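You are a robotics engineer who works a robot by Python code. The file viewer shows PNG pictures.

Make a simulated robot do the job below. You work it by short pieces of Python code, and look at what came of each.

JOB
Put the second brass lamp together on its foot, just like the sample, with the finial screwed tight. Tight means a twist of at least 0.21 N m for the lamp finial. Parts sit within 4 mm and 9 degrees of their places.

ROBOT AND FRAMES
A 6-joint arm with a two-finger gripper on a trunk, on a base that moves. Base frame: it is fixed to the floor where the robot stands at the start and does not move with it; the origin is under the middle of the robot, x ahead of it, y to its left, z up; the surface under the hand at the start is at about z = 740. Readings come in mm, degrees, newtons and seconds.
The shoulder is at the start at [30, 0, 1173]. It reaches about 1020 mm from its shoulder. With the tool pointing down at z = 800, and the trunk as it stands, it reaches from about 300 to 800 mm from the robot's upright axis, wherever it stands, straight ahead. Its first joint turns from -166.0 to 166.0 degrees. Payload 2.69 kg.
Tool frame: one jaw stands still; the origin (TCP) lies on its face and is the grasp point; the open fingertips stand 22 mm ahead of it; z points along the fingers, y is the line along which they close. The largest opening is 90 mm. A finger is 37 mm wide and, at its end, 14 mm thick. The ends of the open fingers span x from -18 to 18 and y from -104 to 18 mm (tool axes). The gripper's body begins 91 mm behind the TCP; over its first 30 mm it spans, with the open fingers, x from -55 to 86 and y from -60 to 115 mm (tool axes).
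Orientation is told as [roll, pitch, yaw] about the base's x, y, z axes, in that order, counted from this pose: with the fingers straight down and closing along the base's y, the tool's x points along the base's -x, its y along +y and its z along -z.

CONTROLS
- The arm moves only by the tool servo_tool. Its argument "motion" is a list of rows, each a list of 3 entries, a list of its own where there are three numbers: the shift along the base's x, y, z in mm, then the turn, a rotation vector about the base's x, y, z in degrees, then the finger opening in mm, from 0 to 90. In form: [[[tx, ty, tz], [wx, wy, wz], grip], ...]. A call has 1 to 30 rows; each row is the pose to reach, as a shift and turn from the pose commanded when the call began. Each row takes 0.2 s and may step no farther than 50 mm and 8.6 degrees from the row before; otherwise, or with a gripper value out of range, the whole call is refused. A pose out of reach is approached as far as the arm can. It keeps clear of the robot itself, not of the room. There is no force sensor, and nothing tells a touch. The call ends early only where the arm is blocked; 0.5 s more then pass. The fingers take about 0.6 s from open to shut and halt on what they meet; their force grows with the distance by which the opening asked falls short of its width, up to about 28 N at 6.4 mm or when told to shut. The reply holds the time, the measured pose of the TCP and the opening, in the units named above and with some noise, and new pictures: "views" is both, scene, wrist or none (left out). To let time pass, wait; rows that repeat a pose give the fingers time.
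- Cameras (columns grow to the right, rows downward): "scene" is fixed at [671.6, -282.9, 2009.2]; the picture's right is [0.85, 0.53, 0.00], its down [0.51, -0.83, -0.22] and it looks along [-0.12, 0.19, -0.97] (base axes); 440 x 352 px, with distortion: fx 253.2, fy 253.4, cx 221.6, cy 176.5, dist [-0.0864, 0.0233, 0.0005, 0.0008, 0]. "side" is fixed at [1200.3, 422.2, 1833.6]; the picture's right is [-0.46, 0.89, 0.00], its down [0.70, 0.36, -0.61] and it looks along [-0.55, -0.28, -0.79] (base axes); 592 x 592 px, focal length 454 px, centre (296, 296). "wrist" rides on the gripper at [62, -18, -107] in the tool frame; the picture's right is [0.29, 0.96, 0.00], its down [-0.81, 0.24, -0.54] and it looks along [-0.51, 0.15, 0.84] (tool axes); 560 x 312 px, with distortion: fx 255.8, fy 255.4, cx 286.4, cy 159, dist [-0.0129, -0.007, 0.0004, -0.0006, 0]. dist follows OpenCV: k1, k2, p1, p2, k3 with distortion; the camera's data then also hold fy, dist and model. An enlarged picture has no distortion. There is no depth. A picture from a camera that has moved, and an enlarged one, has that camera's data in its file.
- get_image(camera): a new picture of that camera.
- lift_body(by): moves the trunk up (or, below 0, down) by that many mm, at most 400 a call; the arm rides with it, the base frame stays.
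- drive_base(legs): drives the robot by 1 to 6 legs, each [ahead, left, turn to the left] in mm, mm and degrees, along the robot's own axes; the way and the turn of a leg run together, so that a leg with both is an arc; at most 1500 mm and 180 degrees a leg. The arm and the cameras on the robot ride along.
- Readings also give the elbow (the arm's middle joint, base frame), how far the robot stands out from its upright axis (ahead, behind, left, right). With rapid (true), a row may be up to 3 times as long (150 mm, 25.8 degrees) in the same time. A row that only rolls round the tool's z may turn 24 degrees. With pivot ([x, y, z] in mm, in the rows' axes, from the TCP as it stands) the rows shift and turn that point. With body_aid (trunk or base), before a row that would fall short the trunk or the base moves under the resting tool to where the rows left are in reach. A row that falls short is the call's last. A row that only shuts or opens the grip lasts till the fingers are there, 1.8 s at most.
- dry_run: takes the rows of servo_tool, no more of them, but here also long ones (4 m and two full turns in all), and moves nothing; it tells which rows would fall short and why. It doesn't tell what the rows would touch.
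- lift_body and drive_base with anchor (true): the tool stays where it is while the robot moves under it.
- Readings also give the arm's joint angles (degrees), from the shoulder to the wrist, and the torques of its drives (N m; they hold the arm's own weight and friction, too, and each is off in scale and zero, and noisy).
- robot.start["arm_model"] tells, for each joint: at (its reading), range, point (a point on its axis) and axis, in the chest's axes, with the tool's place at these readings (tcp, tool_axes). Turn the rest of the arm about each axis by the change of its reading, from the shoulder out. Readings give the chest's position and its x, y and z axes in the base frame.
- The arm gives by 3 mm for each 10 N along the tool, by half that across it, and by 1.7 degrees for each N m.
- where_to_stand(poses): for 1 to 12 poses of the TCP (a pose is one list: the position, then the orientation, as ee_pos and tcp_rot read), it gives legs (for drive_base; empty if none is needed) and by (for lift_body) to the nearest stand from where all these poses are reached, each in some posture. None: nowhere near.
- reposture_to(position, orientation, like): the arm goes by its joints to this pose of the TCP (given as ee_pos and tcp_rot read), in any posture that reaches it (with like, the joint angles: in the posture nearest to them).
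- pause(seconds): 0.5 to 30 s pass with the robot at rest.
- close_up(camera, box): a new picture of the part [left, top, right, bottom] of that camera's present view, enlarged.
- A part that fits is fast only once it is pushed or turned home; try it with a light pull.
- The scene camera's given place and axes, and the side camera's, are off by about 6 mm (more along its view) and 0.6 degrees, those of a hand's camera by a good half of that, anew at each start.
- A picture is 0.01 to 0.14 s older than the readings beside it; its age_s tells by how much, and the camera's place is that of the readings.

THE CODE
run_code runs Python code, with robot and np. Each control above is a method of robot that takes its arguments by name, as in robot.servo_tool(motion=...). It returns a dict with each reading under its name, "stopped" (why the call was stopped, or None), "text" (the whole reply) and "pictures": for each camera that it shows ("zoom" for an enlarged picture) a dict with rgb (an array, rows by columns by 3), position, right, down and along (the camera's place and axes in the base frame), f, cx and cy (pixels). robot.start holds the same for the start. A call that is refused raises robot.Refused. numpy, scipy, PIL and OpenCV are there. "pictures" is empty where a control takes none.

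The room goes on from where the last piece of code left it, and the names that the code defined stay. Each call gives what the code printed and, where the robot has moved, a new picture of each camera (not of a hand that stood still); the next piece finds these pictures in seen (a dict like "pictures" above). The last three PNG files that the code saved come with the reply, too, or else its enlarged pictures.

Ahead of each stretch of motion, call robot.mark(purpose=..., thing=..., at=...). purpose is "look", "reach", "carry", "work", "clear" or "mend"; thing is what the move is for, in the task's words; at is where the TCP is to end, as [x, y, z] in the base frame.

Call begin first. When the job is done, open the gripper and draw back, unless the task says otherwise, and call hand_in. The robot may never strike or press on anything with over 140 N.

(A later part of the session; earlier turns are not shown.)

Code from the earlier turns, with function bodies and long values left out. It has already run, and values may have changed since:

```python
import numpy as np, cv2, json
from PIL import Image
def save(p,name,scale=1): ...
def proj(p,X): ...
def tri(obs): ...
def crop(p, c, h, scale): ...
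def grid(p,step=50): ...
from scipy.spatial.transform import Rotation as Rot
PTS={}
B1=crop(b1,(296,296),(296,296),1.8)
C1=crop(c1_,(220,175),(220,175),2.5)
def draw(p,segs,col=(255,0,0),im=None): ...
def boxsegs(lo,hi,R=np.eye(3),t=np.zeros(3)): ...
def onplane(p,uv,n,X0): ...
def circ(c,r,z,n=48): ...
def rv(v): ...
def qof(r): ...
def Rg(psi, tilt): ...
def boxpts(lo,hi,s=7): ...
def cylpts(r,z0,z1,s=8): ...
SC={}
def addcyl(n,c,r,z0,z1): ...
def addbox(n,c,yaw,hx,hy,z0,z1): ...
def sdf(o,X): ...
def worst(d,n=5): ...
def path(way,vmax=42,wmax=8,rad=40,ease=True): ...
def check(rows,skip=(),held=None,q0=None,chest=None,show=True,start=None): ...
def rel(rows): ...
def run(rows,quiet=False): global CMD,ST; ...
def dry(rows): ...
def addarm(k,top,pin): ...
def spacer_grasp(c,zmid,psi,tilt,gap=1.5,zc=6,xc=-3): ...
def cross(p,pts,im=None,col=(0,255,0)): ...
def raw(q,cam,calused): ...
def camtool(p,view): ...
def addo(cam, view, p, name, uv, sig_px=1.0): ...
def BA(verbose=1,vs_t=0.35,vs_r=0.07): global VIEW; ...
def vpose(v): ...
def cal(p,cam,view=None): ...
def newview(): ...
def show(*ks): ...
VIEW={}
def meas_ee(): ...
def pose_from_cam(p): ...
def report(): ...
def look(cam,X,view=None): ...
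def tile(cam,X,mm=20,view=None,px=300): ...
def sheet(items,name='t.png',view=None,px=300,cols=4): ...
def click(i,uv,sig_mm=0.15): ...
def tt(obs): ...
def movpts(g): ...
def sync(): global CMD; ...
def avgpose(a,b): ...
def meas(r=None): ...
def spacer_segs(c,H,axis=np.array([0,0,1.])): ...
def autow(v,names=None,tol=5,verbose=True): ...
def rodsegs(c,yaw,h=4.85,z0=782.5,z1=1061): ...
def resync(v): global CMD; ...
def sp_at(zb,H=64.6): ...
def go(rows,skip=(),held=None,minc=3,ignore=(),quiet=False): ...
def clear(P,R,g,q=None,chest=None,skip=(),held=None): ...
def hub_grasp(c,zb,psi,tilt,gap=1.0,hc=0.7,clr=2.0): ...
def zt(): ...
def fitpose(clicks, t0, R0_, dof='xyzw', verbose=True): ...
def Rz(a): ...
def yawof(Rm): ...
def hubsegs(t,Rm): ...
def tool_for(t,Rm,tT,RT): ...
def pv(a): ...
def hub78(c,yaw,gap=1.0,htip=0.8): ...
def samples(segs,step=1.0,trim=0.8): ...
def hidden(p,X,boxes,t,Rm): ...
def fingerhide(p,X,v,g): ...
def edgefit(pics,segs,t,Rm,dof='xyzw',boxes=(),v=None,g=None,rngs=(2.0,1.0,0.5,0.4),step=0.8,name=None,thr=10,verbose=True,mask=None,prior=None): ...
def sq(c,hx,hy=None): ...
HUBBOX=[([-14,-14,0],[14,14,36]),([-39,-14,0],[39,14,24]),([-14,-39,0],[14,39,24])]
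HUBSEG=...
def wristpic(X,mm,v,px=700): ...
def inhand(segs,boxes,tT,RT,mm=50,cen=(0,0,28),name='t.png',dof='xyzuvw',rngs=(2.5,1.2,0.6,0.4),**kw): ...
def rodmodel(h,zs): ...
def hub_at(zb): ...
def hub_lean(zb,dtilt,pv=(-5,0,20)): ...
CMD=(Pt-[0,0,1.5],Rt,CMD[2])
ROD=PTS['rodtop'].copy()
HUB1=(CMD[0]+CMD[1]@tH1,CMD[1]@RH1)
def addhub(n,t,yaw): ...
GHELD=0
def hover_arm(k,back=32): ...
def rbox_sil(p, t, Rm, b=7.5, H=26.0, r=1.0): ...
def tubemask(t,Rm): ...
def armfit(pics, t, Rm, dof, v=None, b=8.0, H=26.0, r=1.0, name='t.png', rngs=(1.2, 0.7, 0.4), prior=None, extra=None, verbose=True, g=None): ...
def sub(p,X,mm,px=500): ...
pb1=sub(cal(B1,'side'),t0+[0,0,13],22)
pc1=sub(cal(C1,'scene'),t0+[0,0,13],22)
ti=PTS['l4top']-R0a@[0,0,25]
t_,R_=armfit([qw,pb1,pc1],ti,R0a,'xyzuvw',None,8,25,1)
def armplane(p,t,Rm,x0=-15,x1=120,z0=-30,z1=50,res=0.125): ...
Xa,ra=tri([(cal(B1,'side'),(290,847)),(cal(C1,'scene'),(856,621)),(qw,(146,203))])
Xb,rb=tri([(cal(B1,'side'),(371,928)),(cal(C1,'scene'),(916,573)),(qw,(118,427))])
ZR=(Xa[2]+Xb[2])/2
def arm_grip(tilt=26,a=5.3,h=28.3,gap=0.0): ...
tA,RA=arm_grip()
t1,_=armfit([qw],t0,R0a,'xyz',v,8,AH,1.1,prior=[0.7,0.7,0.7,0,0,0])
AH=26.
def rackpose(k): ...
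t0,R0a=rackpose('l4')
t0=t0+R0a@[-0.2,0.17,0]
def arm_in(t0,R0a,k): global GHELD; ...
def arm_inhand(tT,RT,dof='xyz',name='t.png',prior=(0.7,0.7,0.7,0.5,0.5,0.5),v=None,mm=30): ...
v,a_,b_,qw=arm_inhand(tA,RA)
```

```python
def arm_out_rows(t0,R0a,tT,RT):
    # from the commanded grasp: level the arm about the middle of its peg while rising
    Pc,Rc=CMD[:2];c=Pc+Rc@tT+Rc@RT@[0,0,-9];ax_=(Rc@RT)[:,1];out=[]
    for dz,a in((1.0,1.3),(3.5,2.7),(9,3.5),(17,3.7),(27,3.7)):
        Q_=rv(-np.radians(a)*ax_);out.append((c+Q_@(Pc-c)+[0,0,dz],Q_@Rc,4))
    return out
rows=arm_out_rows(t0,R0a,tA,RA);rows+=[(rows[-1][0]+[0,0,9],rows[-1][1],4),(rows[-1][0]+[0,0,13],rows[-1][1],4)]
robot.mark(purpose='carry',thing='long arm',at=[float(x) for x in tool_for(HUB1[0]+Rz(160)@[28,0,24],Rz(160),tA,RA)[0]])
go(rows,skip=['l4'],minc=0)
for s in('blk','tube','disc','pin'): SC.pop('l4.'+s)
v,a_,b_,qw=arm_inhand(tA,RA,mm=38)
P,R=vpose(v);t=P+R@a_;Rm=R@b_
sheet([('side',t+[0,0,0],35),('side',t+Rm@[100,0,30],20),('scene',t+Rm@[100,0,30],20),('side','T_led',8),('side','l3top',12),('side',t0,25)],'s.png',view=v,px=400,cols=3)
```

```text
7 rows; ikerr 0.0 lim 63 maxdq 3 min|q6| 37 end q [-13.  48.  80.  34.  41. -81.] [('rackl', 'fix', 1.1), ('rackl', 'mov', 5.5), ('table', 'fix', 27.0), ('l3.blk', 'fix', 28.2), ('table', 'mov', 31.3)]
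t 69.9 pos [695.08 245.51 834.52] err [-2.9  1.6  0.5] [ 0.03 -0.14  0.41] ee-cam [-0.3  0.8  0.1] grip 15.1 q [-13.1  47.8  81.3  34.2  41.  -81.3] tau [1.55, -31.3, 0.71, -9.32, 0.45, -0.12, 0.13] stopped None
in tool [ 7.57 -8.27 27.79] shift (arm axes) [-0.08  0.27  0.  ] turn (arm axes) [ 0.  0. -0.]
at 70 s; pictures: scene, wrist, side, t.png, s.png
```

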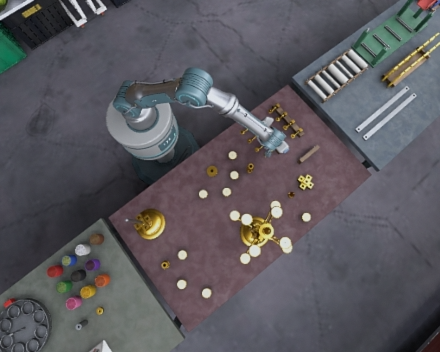

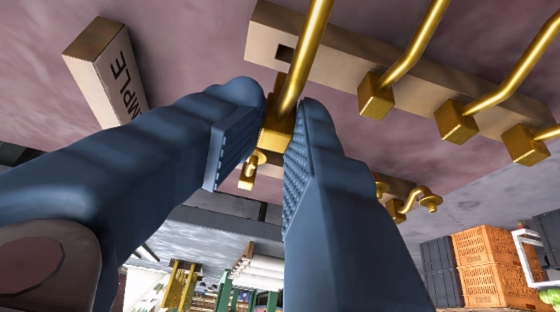

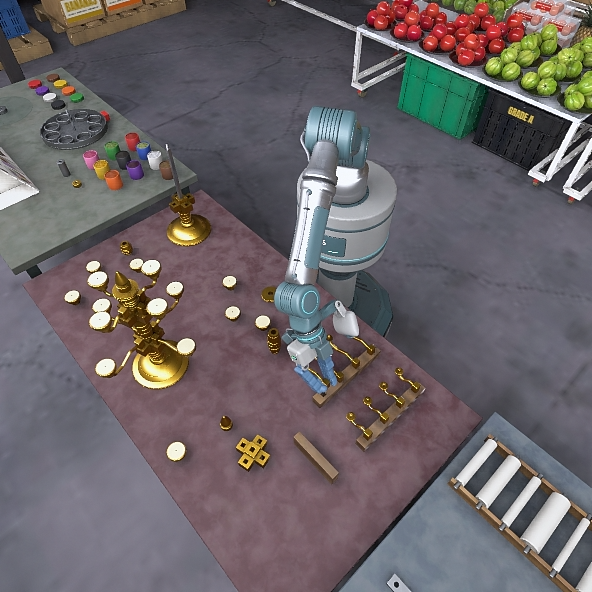

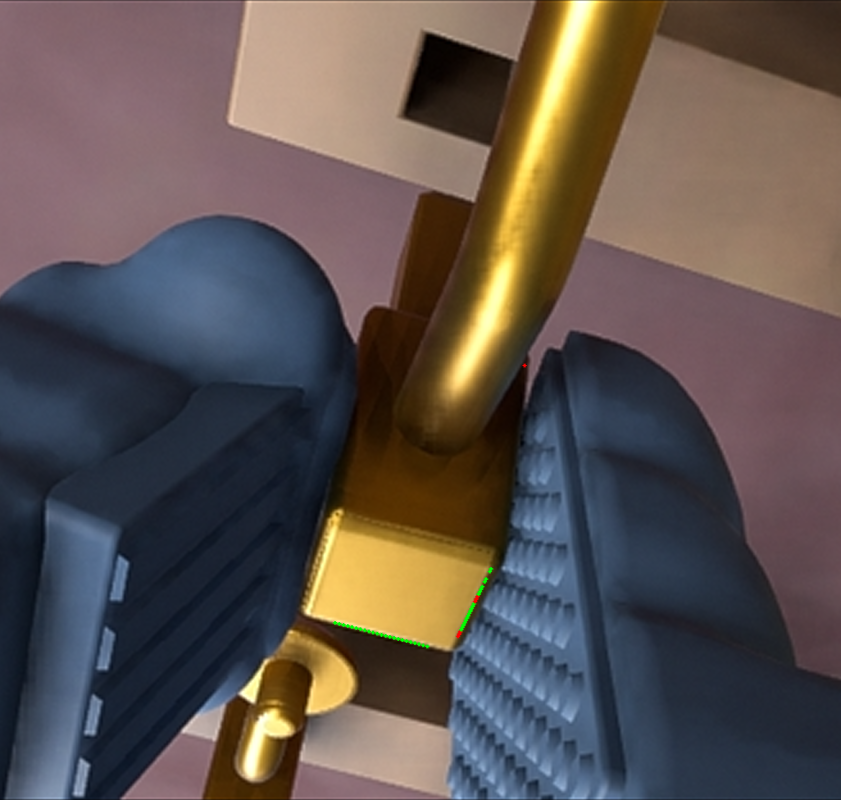

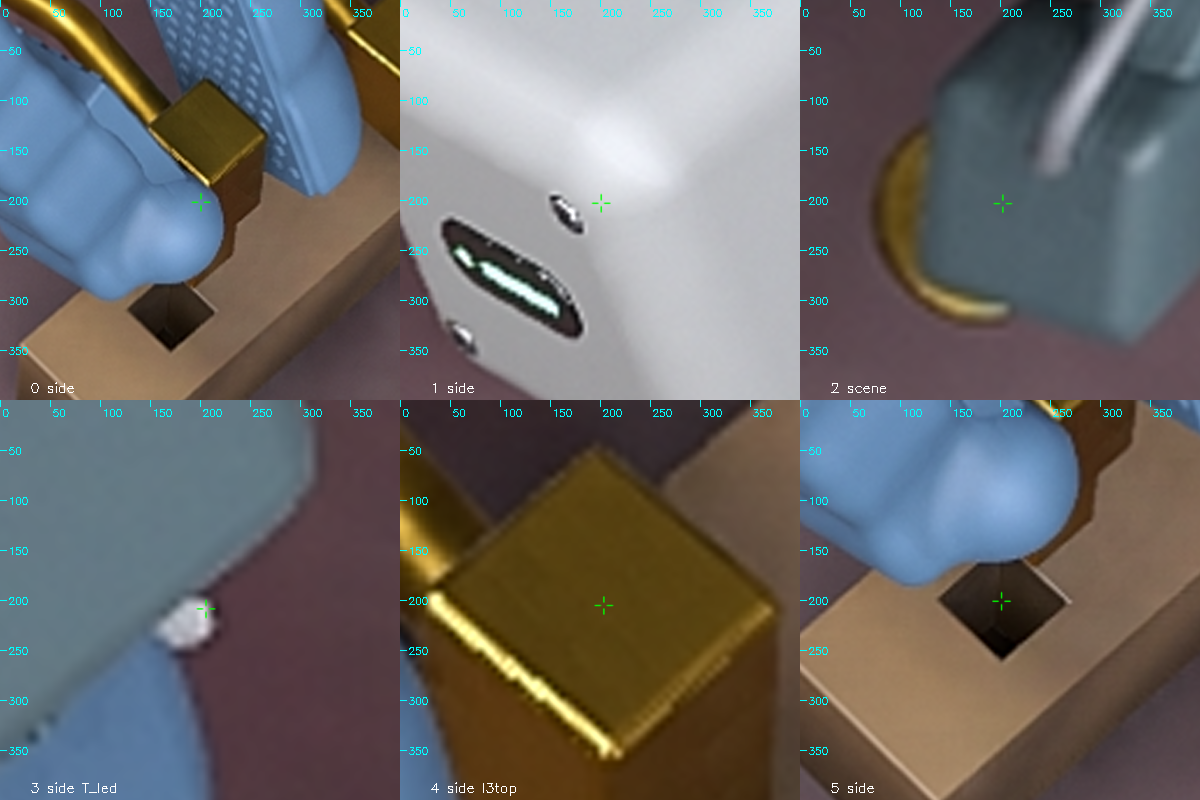

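```python
click(3,(186,223),0.18)
addo('wrist',v,qw,'s4pin',(273,718),1.5)
BA(0);P,R=vpose(v);t=P+R@a_;Rm=R@b_
q1_=wristpic(t+Rm@[4,0,-10],14,v,700)
g_=np.clip((np.asarray(q1_['rgb'])/255.)**0.6*255,0,255).astype(np.uint8);q1g=dict(q1_,rgb=g_)
sg=boxsegs([-8,-8,0],[8,8,26],Rm,t)+boxsegs([-5,-5,-20],[5,5,0],Rm,t)
q2_=tile('side',t+[0,0,0],26,px=700)
save(np.hstack([grid(draw(q1g,sg))[:700],grid(draw(q2_,sg))[:700,:700]]),'t.png')
save(grid(q1g),'s.png')
```

```text
at 70 s; pictures: t.png, s.png
```

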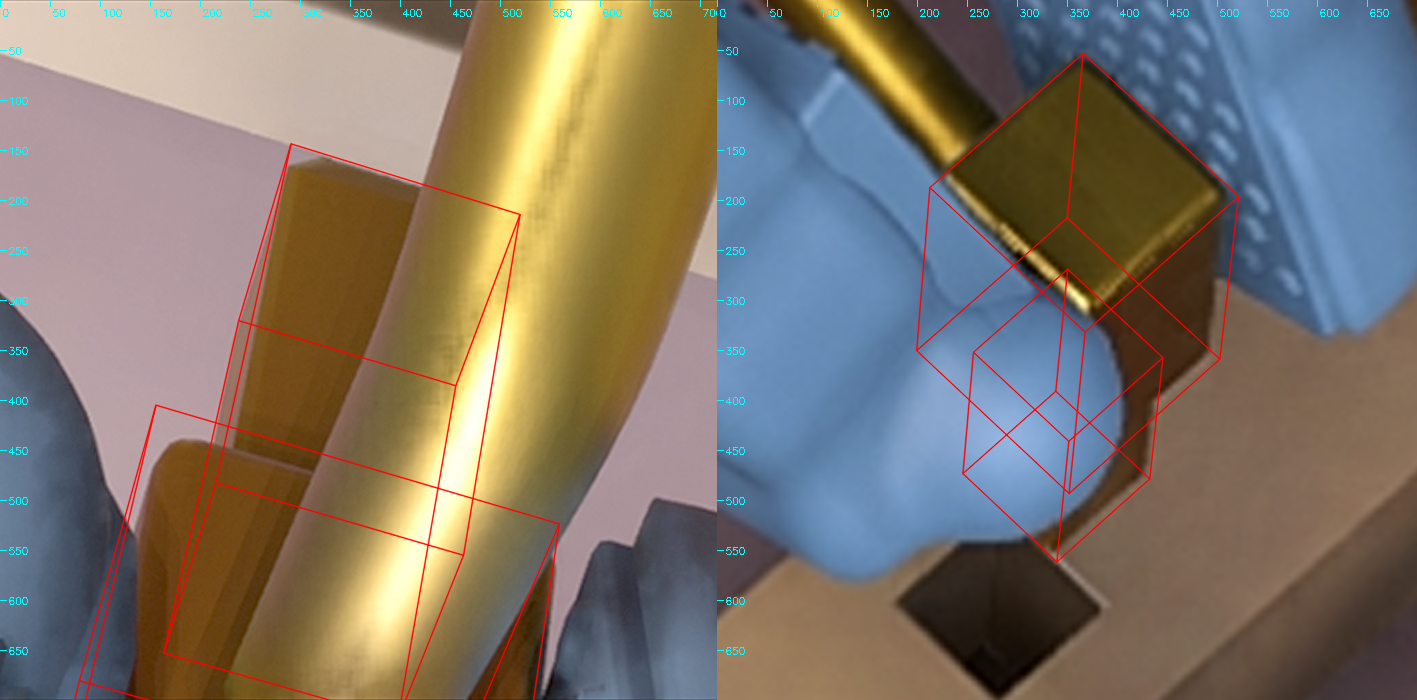

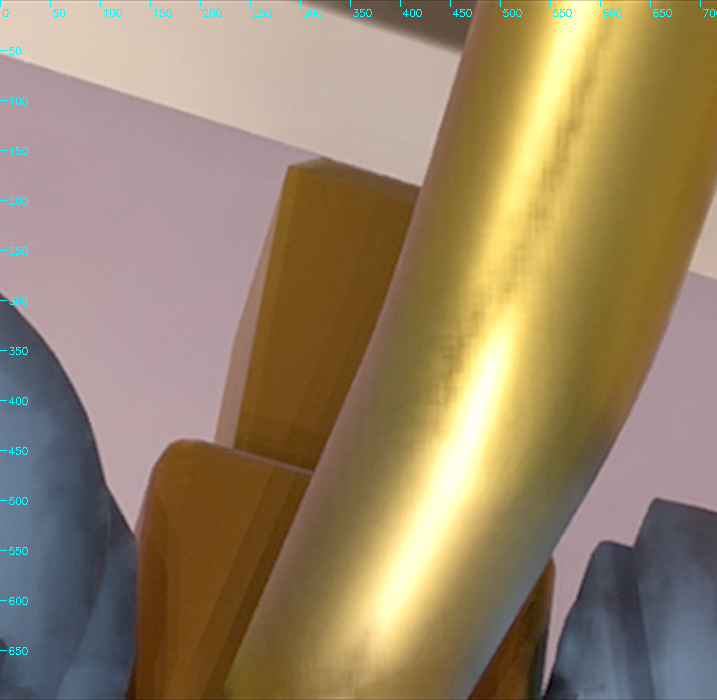

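```python
Pv_,Rv_=vpose(v);q1c=cal(q1_,'wrist',v);qwc=cal(qw,'wrist',v)
tb=np.array([7.7,-7.9,27.8]);t=Pv_+Rv_@tb;Rm=Rv_@RA
for nm,uv,ax_,val in [('shoulder FL',(287,167),0,5),('tip FL',(325,156),0,3.7),('shoulder BL',(237,335),0,-5),('peg FL up',(235,445),0,5),('tip front',(418,186),0,3.7),('blk bottom',(300,468),0,7.7),('blk left',(140,520),0,7.2)]:
    print(nm,((onplane(q1c,uv,Rm[:,ax_],t+val*Rm[:,ax_])-t)@Rm).round(2))
for nm,uv,ax_,val in [('top back',(380,632),2,25.8),('top front',(420,528),2,25.7),('top FL',(338,512),2,25.7),('top BL',(304,608),2,25.7),('top FR',(497,548),2,25.7),('top BR',(455,650),2,25.7)]:
    print(nm,((onplane(qwc,uv,Rm[:,ax_],t+val*Rm[:,ax_])-t)@Rm).round(2))
q2c=cal(q2_,'side')
for nm,uv in [('peg corner bottom',(423,473)),('peg corner top',(433,402)),('blk corner bottom',(495,345)),('blk corner top',(505,195))]:
    print(nm,((onplane(q2c,uv,Rm[:,1],t-(5 if 'peg' in nm else 7.6)*Rm[:,1])-t)@Rm).round(2))
```

```text
shoulder FL [  5.     5.31 -18.33]
tip FL [  3.7    3.78 -21.25]
shoulder BL [ -5.     5.29 -18.89]
peg FL up [ 5.    4.95 -2.06]
tip front [  3.7   -0.33 -21.17]
blk bottom [7.7  2.53 0.93]
blk left [7.2  7.92 5.34]
top back [-7.43 -0.54 25.8 ]
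top front [ 8.97 -0.43 25.7 ]
top FL [ 8.18  6.4  25.7 ]
top BL [-6.87  6.76 25.7 ]
top FR [ 9.08 -7.07 25.7 ]
top BR [-7.37 -7.71 25.7 ]
peg corner bottom [ -3.87  -5.   -21.37]
peg corner top [-4.09 -5.   -9.27]
blk corner bottom [-7.3  -7.6   1.15]
blk corner top [-6.64 -7.6  24.14]
at 70 s; pictures: none, as the robot has not moved
```

```python
resync(v);tAh=np.array([7.8,-7.95,27.8]);RAh=RA.copy()
def armpts(Ln=100):
    xs=np.arange(8,Ln-2,4.);zs=np.interp(xs,np.array([0,.33,.66,.9,1])*Ln,[13,20,9,11,22])
    return np.vstack([boxpts([-8,-8,0],[8,8,26],4),boxpts([-5,-5,-21],[5,5,0],5),np.c_[xs,0*xs,zs-4],np.c_[xs,0*xs,zs+4],circ([Ln,0],11,24,16),[[Ln,0,36]]])
heldarm=armpts()@RAh.T+tAh
def sock(hub,al,up=0.,out=0.): 
    Rm=Rz(al);return hub[0]+Rm@[28+out,0,24+up],Rm
HUB1=(HUB1[0],Rz(-20.05))
al=159.95
Ph,Rh=tool_for(*sock(HUB1,al,29,5),tAh,RAh)
rows=path([CMD,(CMD[0]+[-20,-25,95],Rg(66,26),4),(np.array([420,-120,960.]),Rg(22,26),4),(Ph+Rz(al)@[42,-10,22],Rg(-16,26),4),(Ph,Rh,4)],rad=60)
go(rows,held=heldarm)
PEG=[np.array(s,float) for s in([[-7.43,-6,25.8],[-7.43,5.5,25.8]],[[7.7,2.8,.93],[7.7,6.2,.93]],[[7.2,7.92,2.6],[7.2,7.92,5.8]],[[-5,5.29,-18.5],[-5,5.29,-12.5]],[[-5,5.29,-18.9],[5,5.3,-18.3]],[[3.7,0.2,-21.2],[3.7,3.5,-21.2]])]
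def armmask(t,Rm):
    tm=tubemask(t,Rm)
    def m(p,X): return tm(p,X)&~hidden(p,(X-t)@Rm,[([-8.8,-8.8,-1],[8.8,8.8,27]),([-5.8,-5.8,-22],[5.8,5.8,0])],t,Rm)
    return m
def rodmask(p,X): return ~hidden(p,X-np.r_[ROD[:2],0]@np.eye(3) if False else (X-np.r_[ROD[:2],0])@Rz(-20),[([-5.6,-5.6,700],[5.6,5.6,1080])],np.r_[ROD[:2],0],Rz(-20))
def at_socket(hub,al,tT,RT,fitarm=True):
    v=newview();autow(v,verbose=False);P,R=vpose(v);t=P+R@tT;Rm=R@RT
    qw=wristpic(hub[0]+Rz(al)@[22,0,30],44,v,900);qg=dict(qw,rgb=np.clip((np.asarray(qw['rgb'])/255.)**0.7*255,0,255).astype(np.uint8))
    ta,_=edgefit([qg],PEG,t,Rm,'xyz',(),None,rngs=(1.0,0.6,0.4),step=0.3,thr=4,prior=[0.6,0.6,0.6,0,0,0],verbose=False)
    am=armmask(ta,Rm);segs=HUBSEG+[np.array([[39,y,0],[39,y,24]],float)@Rz(a).T for y in(-14,14) for a in(0,90,180,270)]+[np.array([[14,14,0],[39,14,0],[39,-14,0],[14,-14,0]],float)@Rz(a).T for a in(0,90,180,270)]
    th_,Rh_=edgefit([qw],segs,hub[0],hub[1],'xyzw',HUBBOX,v,rngs=(2.5,1.5,0.8,0.4),mask=lambda p,X:am(p,X)&rodmask(p,X),name='t.png',prior=[.3,.3,.3,0,0,.3])
    im=np.array(Image.open('t.png'));im=draw(qw,[s@Rm.T+ta for s in PEG],(0,200,255),np.ascontiguousarray(im));save(im,'t.png')
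    a2=al+((yawof(Rh_)-yawof(hub[1])+180)%360-180)
    s_=th_+Rz(a2)@[28,0,24];tip=ta+Rm@[0,0,-21]
    print('arm shift in hand',(ta-t)@Rm,'| tip - socket (out,left,up)',(tip-s_)@Rz(a2),'| arm attitude',np.degrees(Rot.from_matrix(Rz(a2).T@Rm).as_rotvec()))
    return v,(ta-P)@R,(th_,Rh_),a2
v,tA2,hubv,a2=at_socket(HUB1,al,tAh,RAh)
P,R=vpose(v);t=P+R@tA2;Rm=R@RAh
sheet([('side',t+[0,0,-15],35),('scene',t+[0,0,-15],35),('side',t+Rm@[100,0,35],15),('side','T_led',8),('side','T_r1',8),('scene','T_led',8)],'s.png',view=v,px=400,cols=3)
```

```text
24 rows; ikerr 0.0 lim 11 maxdq 7 min|q6| 28 end q [ 63.  15. 124.  40.  28. -77.] [('rod', 'fix', 7.7), ('H1.a', 'held', 8.0), ('rod', 'mov', 12.1), ('H1.c', 'held', 14.0), ('H1.b', 'held', 16.1)]
t 75.7 pos [ 318.16 -407.83  935.36] err [ 0.1 -1.5  3.7] [-0.24  0.3  -0.28] ee-cam [-2.4  0.3 -2.1] grip 15.1 q [ 62.8  13.3 124.2  38.5  27.8 -74.6] tau [-0.06, -16.86, 0.73, -8.9, 0.09, -0.31, 0.21] stopped None
edgefit [ 350.55 -426.87  849.03] [-20.04   0.     0.  ] moved [-0.67  0.03 -1.26] n [284] med 0.05 sd [0.12 0.05 0.16 0.07]
arm shift in hand [ 0.46 -0.18  0.59] | tip - socket (out,left,up) [ 5.57  1.54 12.52] | arm attitude [ 0.35 -0.15 -0.27]
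at 76 s; pictures: scene, wrist, side, t.png, s.png
```

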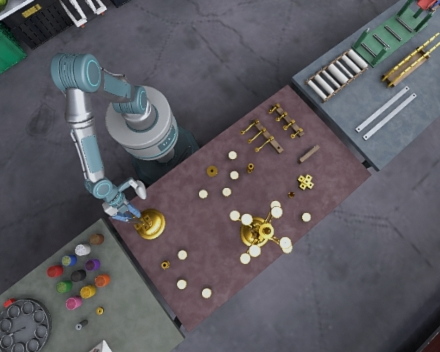

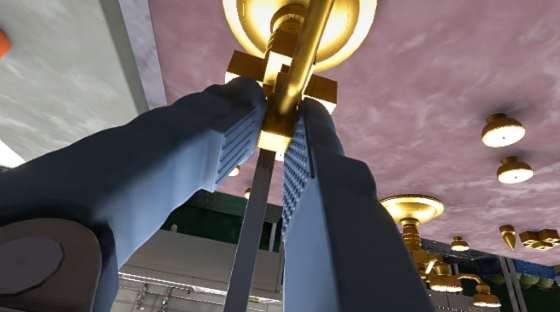

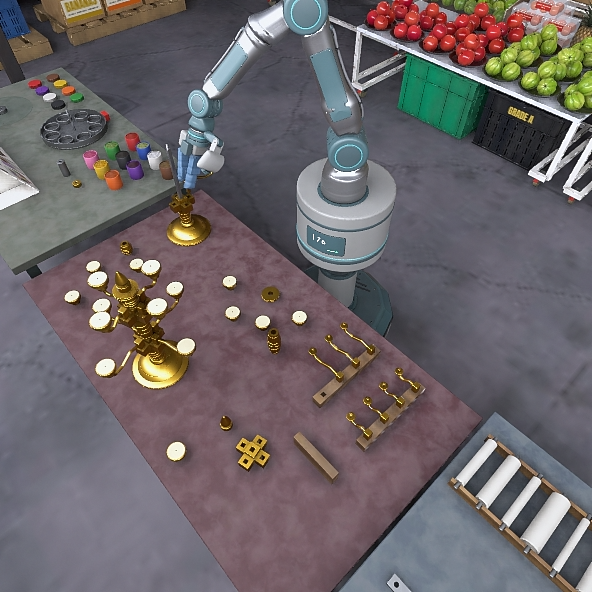

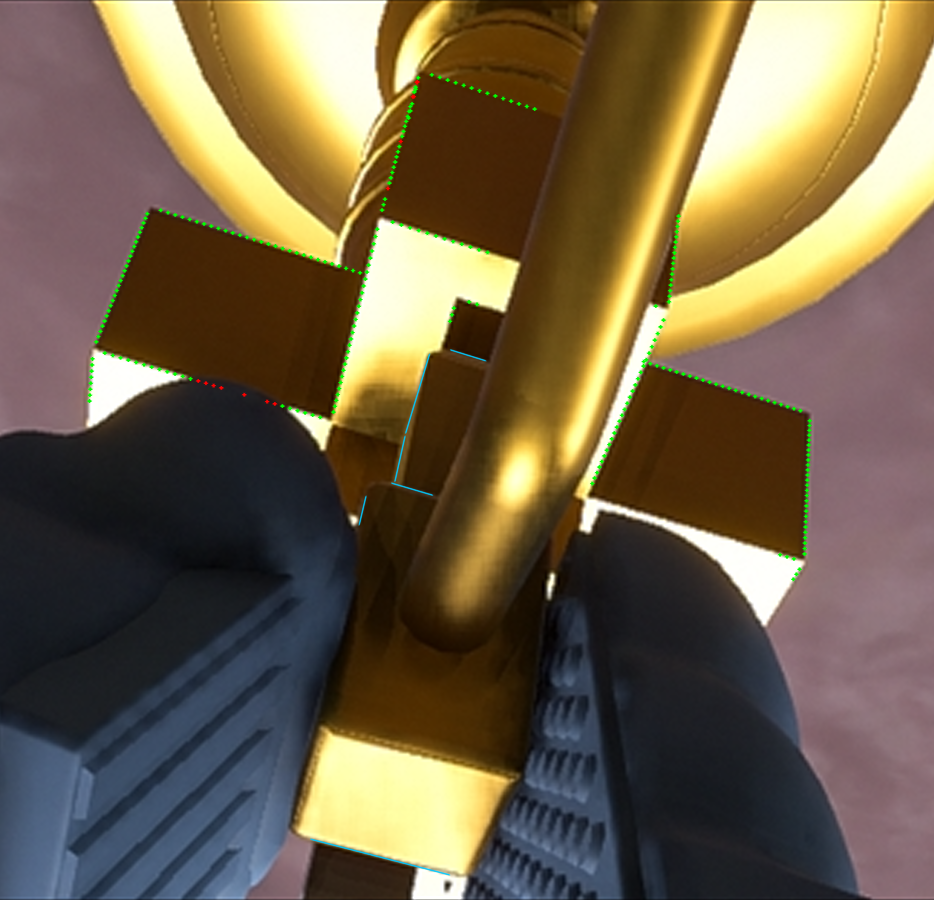

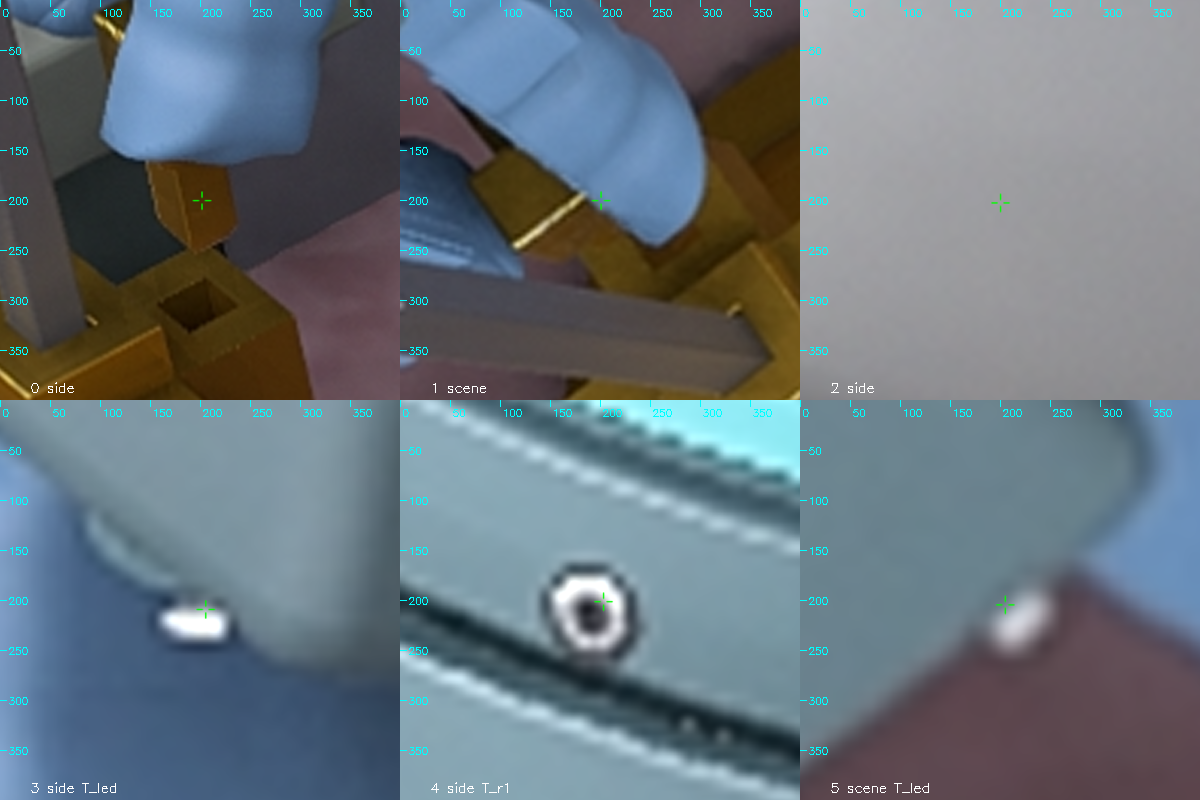

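```python
for i,uv in {3:(195,222),4:(190,214),5:(220,220)}.items(): click(i,uv,0.18)
BA(0);P,R=vpose(v);print(VIEW[v][3:])
qw=wristpic(HUB1[0]+Rz(al)@[22,0,30],44,v,900);t=P+R@tAh;Rm=R@RAh;am=armmask(t,Rm)
HUBSEG2=HUBSEG+[np.array([[39,y,0],[39,y,24]],float)@Rz(a).T for y in(-14,14) for a in(0,90,180,270)]+[np.array([[14,14,0],[39,14,0],[39,-14,0],[14,-14,0]],float)@Rz(a).T for a in(0,90,180,270)]
hw=edgefit([qw],HUBSEG2,*HUB1,'xyzw',HUBBOX,v,rngs=(1.5,0.8,0.4),mask=lambda p,X:am(p,X)&rodmask(p,X))
pa=tile('side',HUB1[0]+[0,0,30],50,px=800);pb=tile('scene',HUB1[0]+[0,0,30],50,px=800)
hf=edgefit([pa,pb],HUBSEG2,*HUB1,'xyzw',HUBBOX,v,rngs=(1.5,0.8,0.4),mask=lambda p,X:am(p,X)&rodmask(p,X),thr=5,name='s.png')
q2_=tile('side',t+[0,0,-22],16,px=800)
pegs=boxsegs([-5,-5,-18.3],[5,5,0],Rm,t)+[sq((0,0,-21.2),3.7)@Rm.T+t]+[sq((28,0,24),5.2)@Rz(al).T+hf[0]]
save(grid(draw(q2_,pegs)),'t.png')
```

```text
[ 0.67 -0.18 -0.19]
edgefit [ 351.23 -427.14  848.61] [-20.13   0.     0.  ] moved [ 0.02 -0.24 -1.67] n [288] med 0.04 sd [0.11 0.05 0.16 0.07]
edgefit [ 351.04 -427.25  848.37] [-20.08   0.     0.  ] moved [-0.18 -0.35 -1.91] n [865, 850] med 0.07 sd [0.03 0.02 0.04 0.03]
at 76 s; pictures: s.png, t.png
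```

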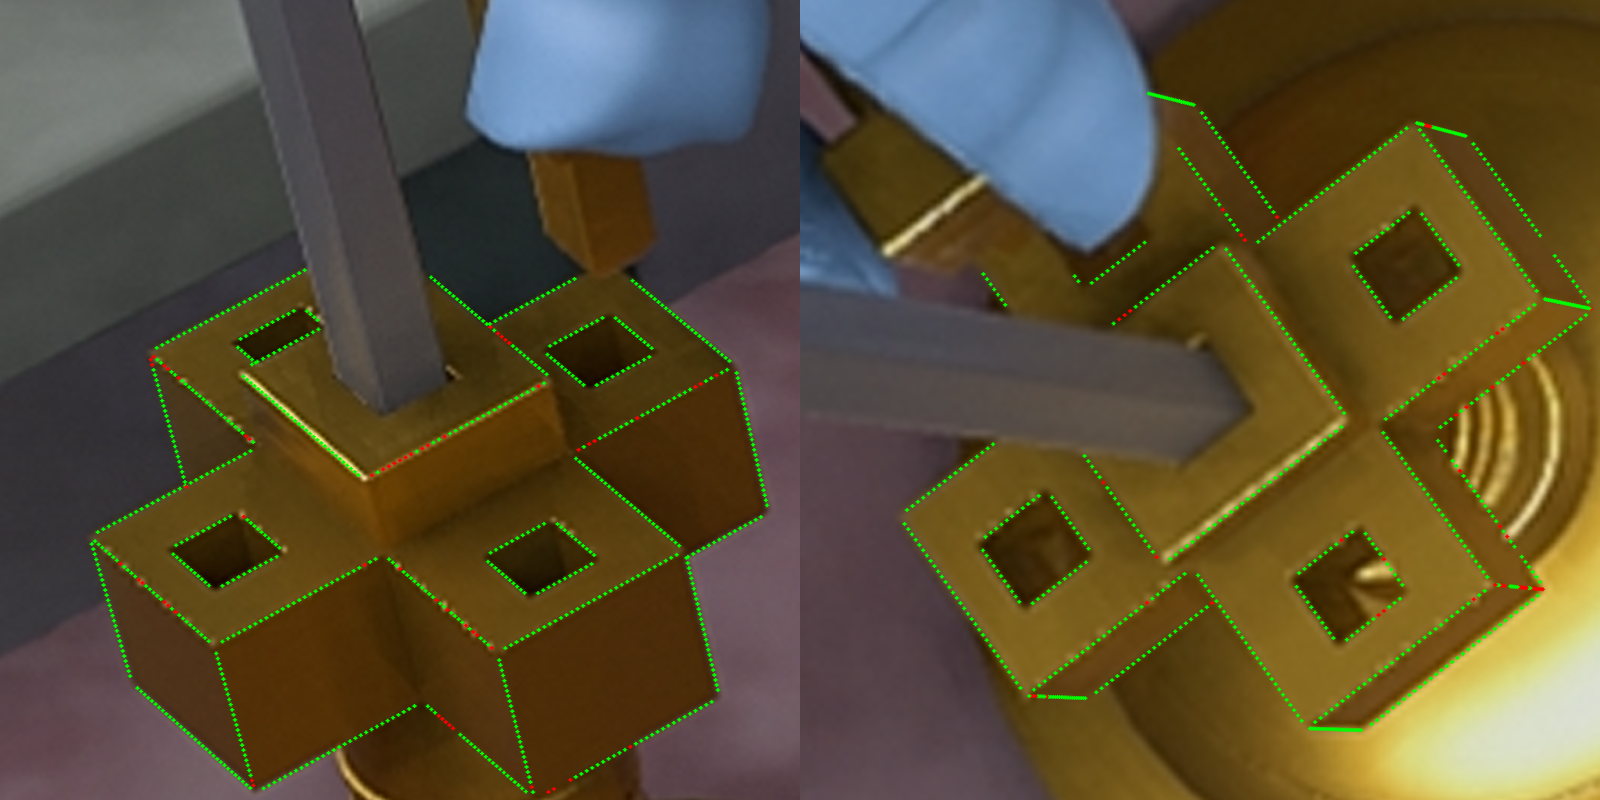

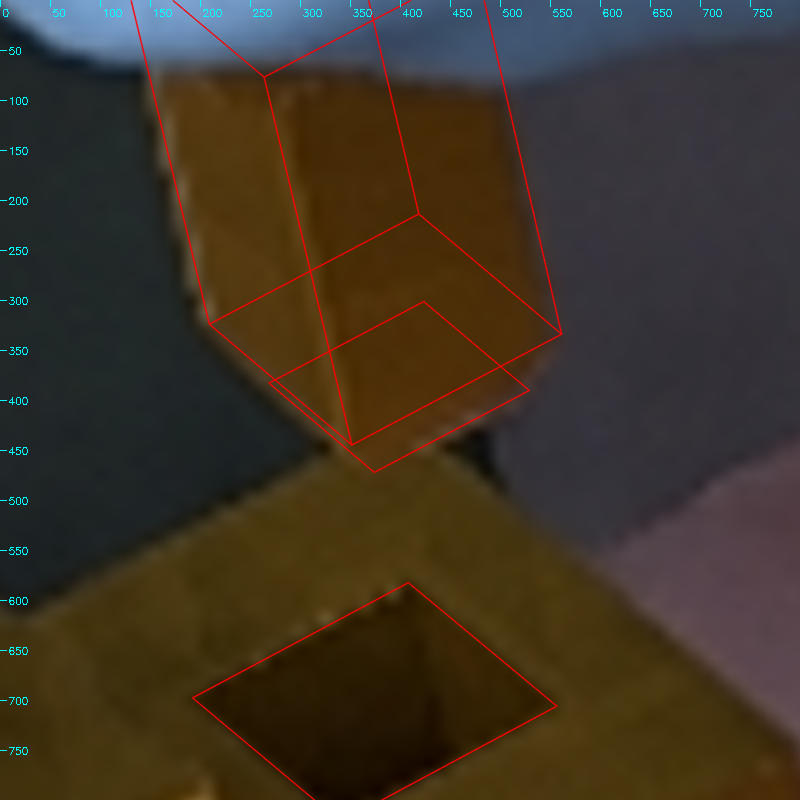

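```python
HUB1=hf
def armsegs(t,Rm,Ln=100):
    return boxsegs([-8,-8,0],[8,8,26],Rm,t)+[s@Rm.T+t for s in(circ([Ln,0],11,25),circ([Ln,0],3.6,35))]
pa=tile('side',t+Rm@[70,0,15],55,px=750);pb=tile('scene',t+Rm@[70,0,15],55,px=750)
save(np.hstack([grid(draw(pa,armsegs(t,Rm)))[:750,:750],grid(draw(pb,armsegs(t,Rm)))[:750,:750]]),'s.png')
pv=[np.array([[a*4.9,b*4.9,-17.5],[a*4.9,b*4.9,-4]]) for a,b in((-1,1),(-1,-1),(1,-1))]
edgefit([q2_],pv,t,Rm,'xyu',(),None,rngs=(0.9,0.6,0.4),step=0.3,thr=2,mask=lambda p,X:proj(p,X)[:,1]>100,prior=[.3,.3,.3,.02,.02,.02],name='t.png');print(Rot.from_matrix(Rm).as_euler('ZYX',degrees=True))
```

```text
edgefit [ 319.08 -417.01  905.78] [159.64   1.13   3.72] moved [-0.53  0.25  0.  ] n [103] med 0.17 sd [1.93 1.73 1.3 ]
[159.61  -0.12   0.36]
at 76 s; pictures: s.png, t.png
```

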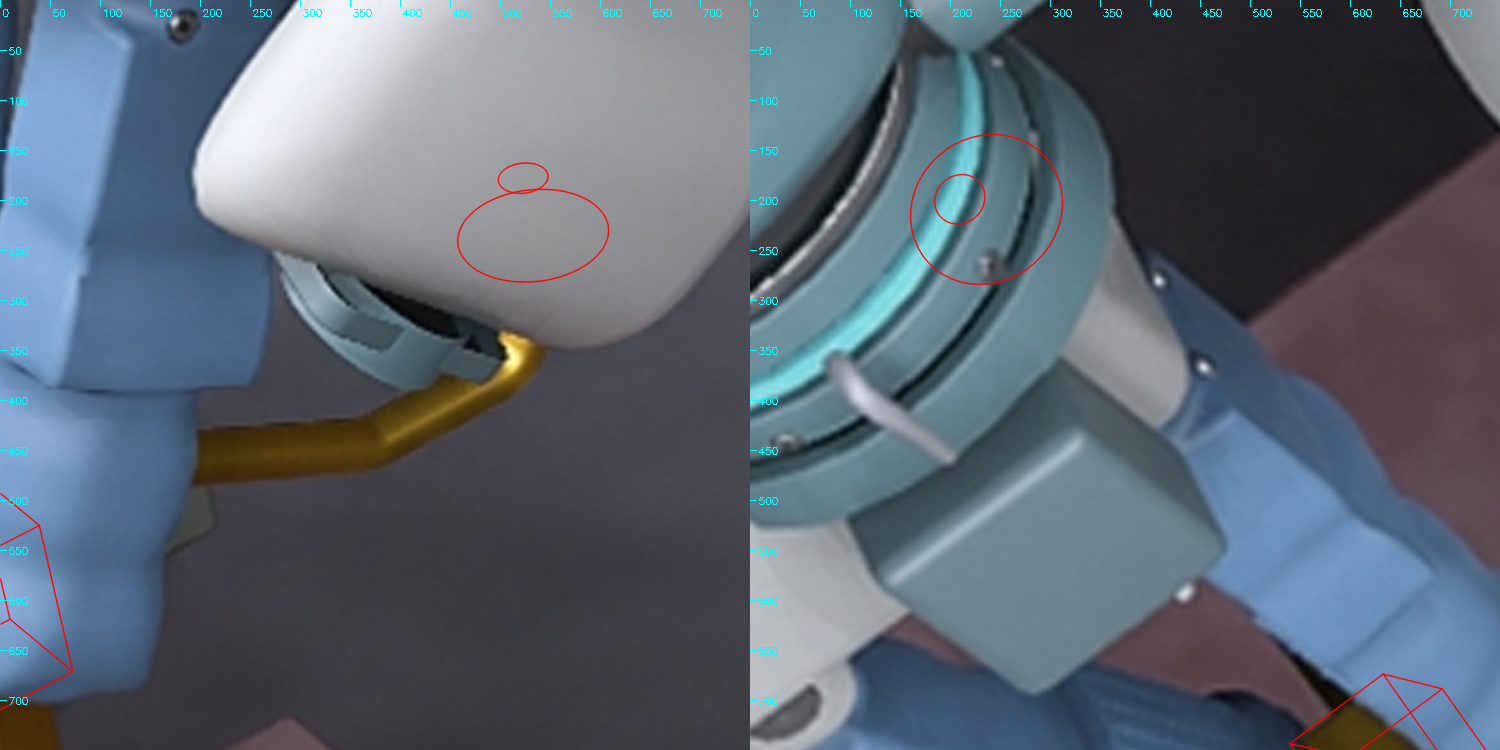

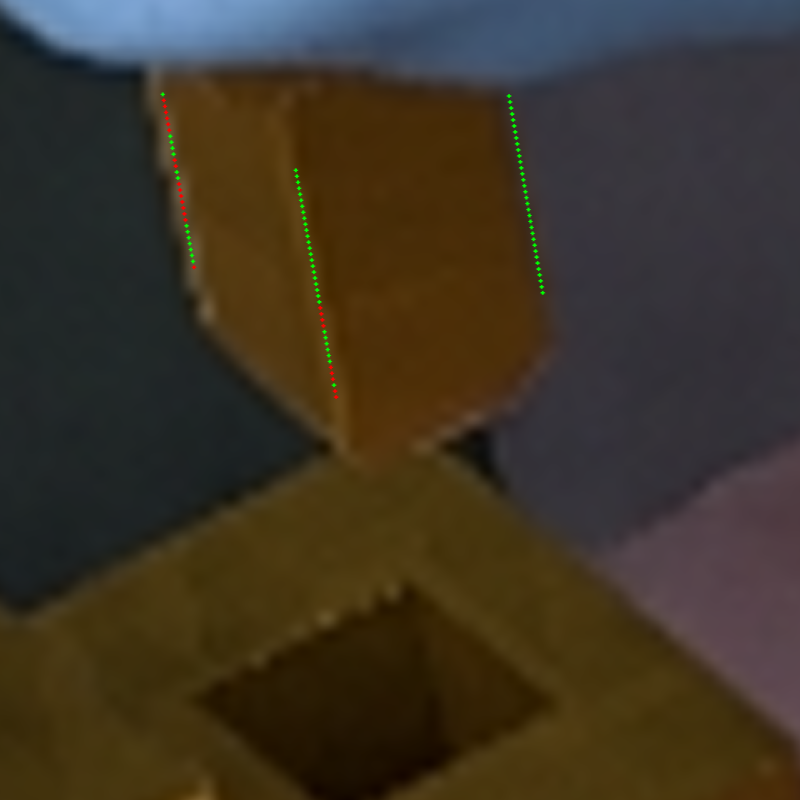

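```python
t0r,R0r=rackpose('l4')
B1c,C1c=cal(B1,'side'),cal(C1,'scene')
axs=(PTS['L1']+PTS['L2']+PTS['L3']+PTS['L4'])/4;d=PTS['L2']-PTS['L4'];ys=np.degrees(np.arctan2(d[1],d[0]));print(axs,ys)
d=PTS['L3']-PTS['L1'];xs=np.degrees(np.arctan2(d[1],d[0]))
ts=np.r_[axs[:2],HUB1[0][2]+24]+Rz(xs)@[28,0,0];ts2=np.r_[axs[:2],HUB1[0][2]+24]+Rz(ys)@[28,0,0]
ims=[armplane(pa,t,Rm,z0=-10,z1=40),armplane(B1c,t0r,R0r,z0=-10,z1=40),armplane(look('side',ts+[50,0,10]),ts,Rz(xs),z0=-10,z1=40)]
for im in ims:
    for z in(0,10,20): cv2.line(im,(0,int((40-z)/0.125)),(im.shape[1],int((40-z)/0.125)),(0,255,255),1)
save(np.vstack(ims),'s.png')
```

```text
[ 815.78 -189.9   931.52] 89.66614938997375
at 76 s; pictures: s.png
```

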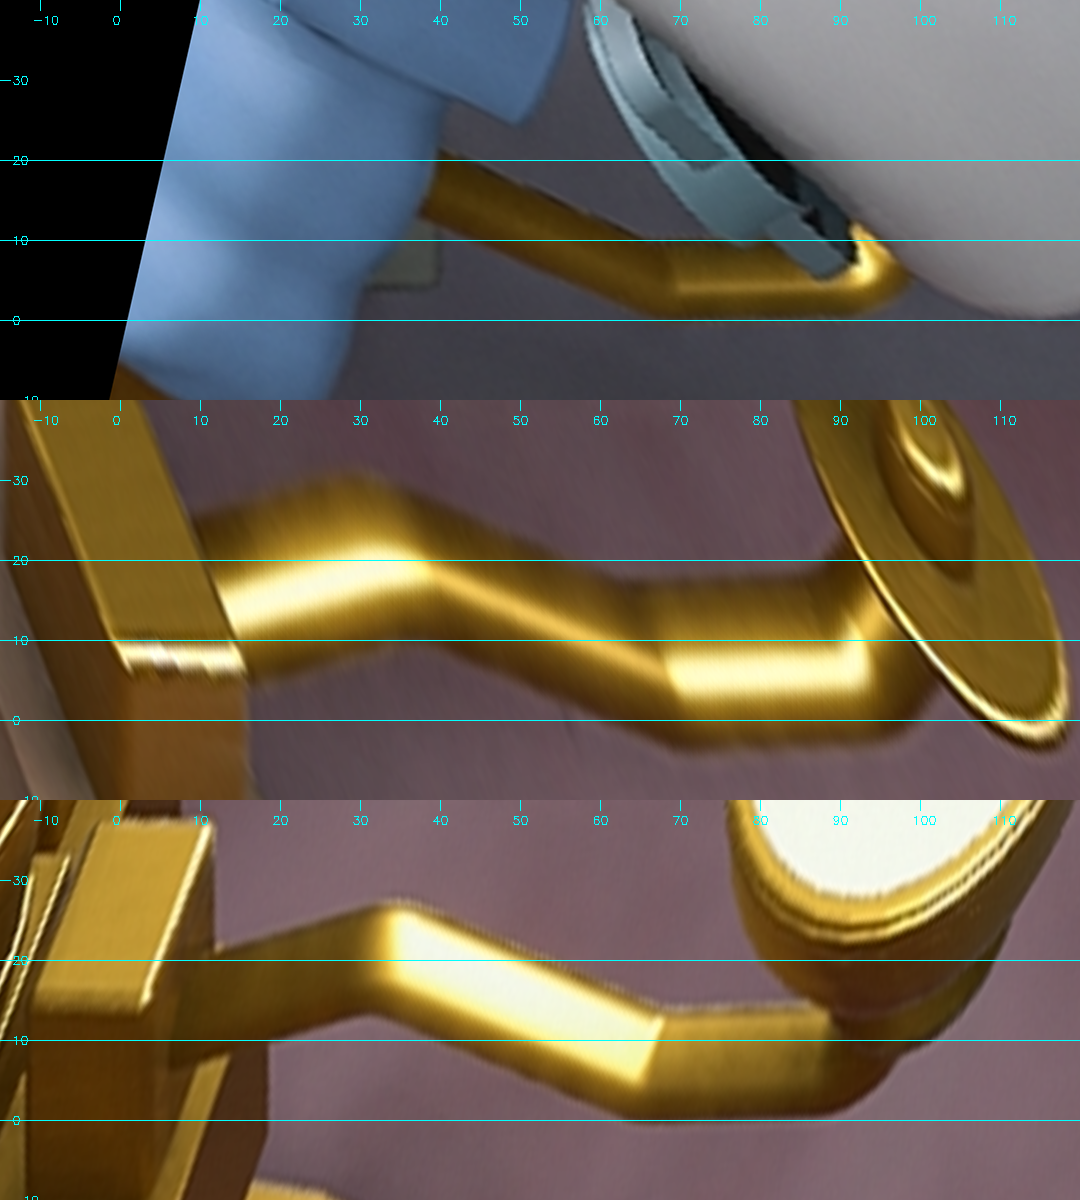

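```python
resync(v)
TIP=np.array([0,0,-21.]);DROOP=rv([0,np.radians(1.7),0])
def true_arm(tm,Rm_):   # from the picture model's pose to the arm's true pose (same tip, drooped)
    Rt_=Rm_@DROOP;return tm+Rm_@(TIP+[-0.2,0,0])-Rt_@TIP,Rt_
tAt,RAt=true_arm(tAh,RAh)
al=180+yawof(HUB1[1])
def arm_at(hub,al,up,out=0.): return tool_for(*sock(hub,al,up,out),tAt,RAt)
rows=[(*arm_at(HUB1,al,30,2.5),4),(*arm_at(HUB1,al,26,0.3),4),(*arm_at(HUB1,al,23.5,0),4)]
go(rows,held=heldarm,minc=1.5)
HUBSEG=HUBSEG2
v,tA2,hubv,a2=at_socket(HUB1,al,tAh,RAh)
P,R=vpose(v);t=P+R@tAt;Rm=R@RAt
q2_=tile('side',sock(HUB1,al,4)[0],16,px=700)
save(grid(draw(q2_,boxsegs([-5,-5,0],[5,5,15],Rz(al),sock(HUB1,al,5.3)[0]))),'s.png')
```

```text
3 rows; ikerr 0.0 lim 23 maxdq 4 min|q6| 28 end q [ 62.  16. 122.  36.  28. -72.] [('H1.a', 'held', 0.4), ('rod', 'fix', 3.0), ('rod', 'mov', 6.5), ('H1.c', 'held', 8.9), ('H1.b', 'held', 9.3)]
Traceback (most recent call last):
  File "code74", line 10, in <module>
    go(rows,held=heldarm,minc=1.5)
    ~~^^^^^^^^^^^^^^^^^^^^^^^^^^^^
  File "code35", line 7, in go
    raise RuntimeError('guard: ik %.1f lim %.1f dq %.0f %s'%(e,lim,np.abs(np.diff(Q,axis=0)).max(),worst(D)))
RuntimeError: guard: ik 0.0 lim 22.8 dq 4 [('H1.a', 'held', 0.4), ('rod', 'fix', 3.0), ('rod', 'mov', 6.5), ('H1.c', 'held', 8.9), ('H1.b', 'held', 9.3)]
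at 76 s; pictures: none, as the robot has not moved
```

```python
addhub('H1',HUB1[0],yawof(HUB1[1]))
go(rows,held=heldarm,minc=1.5)
HUBSEG=HUBSEG2
v,tA2,hubv,a2=at_socket(HUB1,al,tAh,RAh)
q2_=tile('side',sock(HUB1,al,4)[0],16,px=700)
save(grid(draw(q2_,boxsegs([-5,-5,0],[5,5,15],Rz(al),sock(HUB1,al,5.3)[0]))),'s.png')
```

```text
3 rows; ikerr 0.0 lim 23 maxdq 4 min|q6| 28 end q [ 62.  16. 122.  36.  28. -72.] [('H1.a', 'held', 2.4), ('rod', 'fix', 3.0), ('rod', 'mov', 6.5), ('H1.c', 'held', 9.0), ('H1.b', 'held', 9.5)]
t 76.6 pos [ 324.87 -408.53  923.67] err [ 1.1  0.3 -0.7] [0.39 0.02 0.19] ee-cam [ 0.1  1.1 -1.5] grip 15.1 q [ 61.8  15.4 122.9  36.3  28.  -72.2] tau [0.82, -18.53, 0.75, -8.93, 0.25, -0.32, 0.16] stopped None
edgefit [ 352.09 -426.35  849.22] [-20.24   0.     0.  ] moved [1.05 0.9  0.85] n [412] med 0.03 sd [0.08 0.03 0.12 0.05]
arm shift in hand [0.43 0.27 0.34] | tip - socket (out,left,up) [0.61 0.07 0.47] | arm attitude [-0.31 -1.83  0.31]
at 77 s; pictures: scene, wrist, side, t.png, s.png
```

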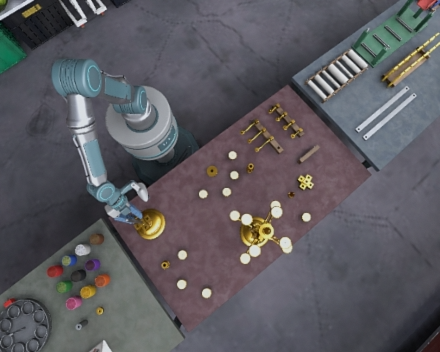

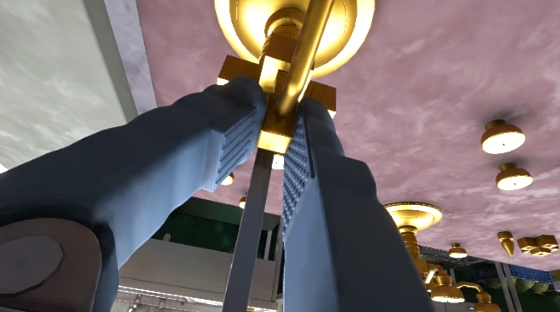

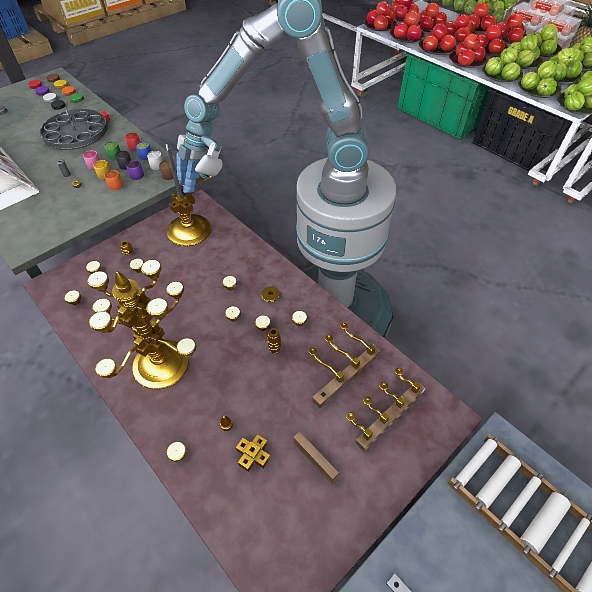

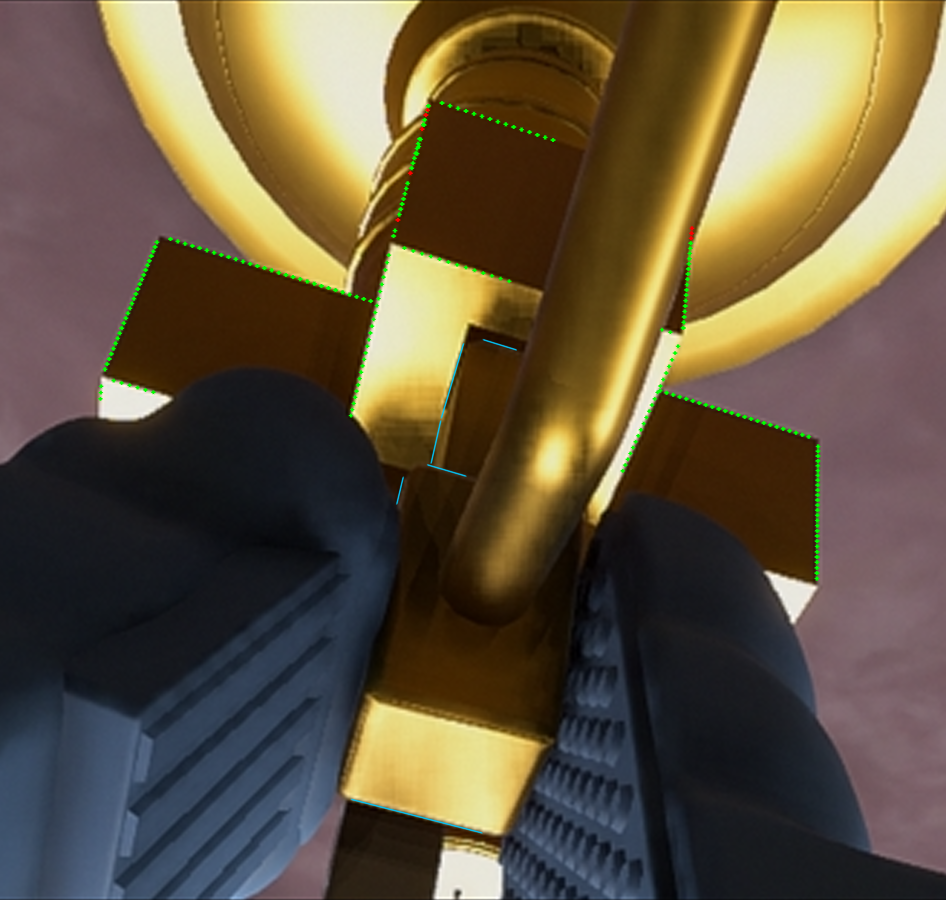

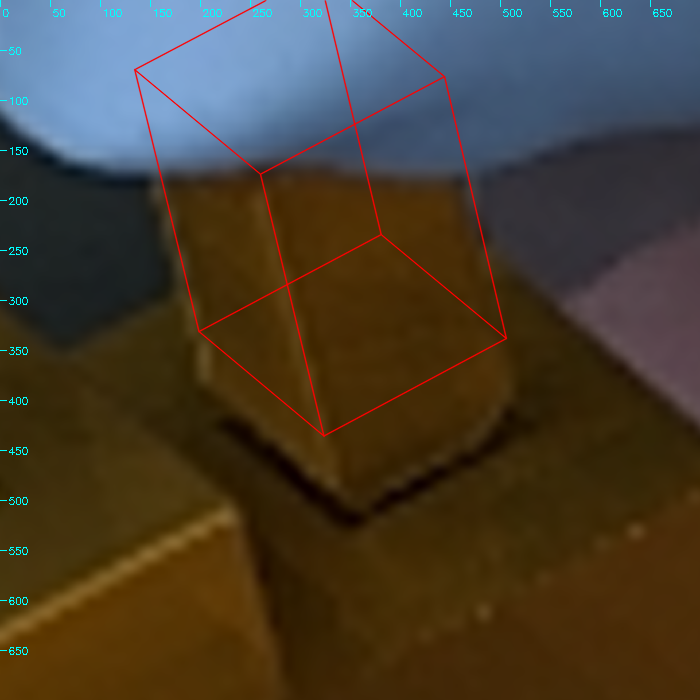

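```python
Pc,Rc=CMD[:2];Pc=Pc+Rz(al)@[0.1,0,0]
robot.mark(purpose='work',thing='long arm',at=[float(x) for x in Pc-[0,0,21.3]])
run([(Pc-[0,0,d],Rc,4) for d in(2,5,9,13.5,17.5,20.5,22.5,24.5,25.3,25.3)])
v,tA3,hubv,a2=at_socket(HUB1,al,tAh,RAh)
sheet([('side',sock(HUB1,al,6)[0],25),('scene',sock(HUB1,al,10)[0],25),('side','rodtop',10)],'s.png',view=v,px=450,cols=3)
```

```text
t 78.7 pos [ 324.3  -408.42  901.57] err [0.6 0.4 2.5] [-0.05 -0.31  0.23] ee-cam [-0.9  0.4 -1.6] grip 15.1 q [ 61.9  17.8 124.1  41.4  25.1 -77.9] tau [1.34, -10.84, 0.76, -4.7, -0.39, -0.35, 0.16] stopped None
edgefit [ 351.72 -426.93  848.44] [-20.31   0.     0.  ] moved [0.69 0.31 0.07] n [211] med 0.04 sd [0.15 0.08 0.2  0.1 ]
arm shift in hand [0.67 0.   0.56] | tip - socket (out,left,up) [  1.23  -0.06 -20.62] | arm attitude [-0.11 -1.35  0.43]
at 79 s; pictures: scene, wrist, side, t.png, s.png
```

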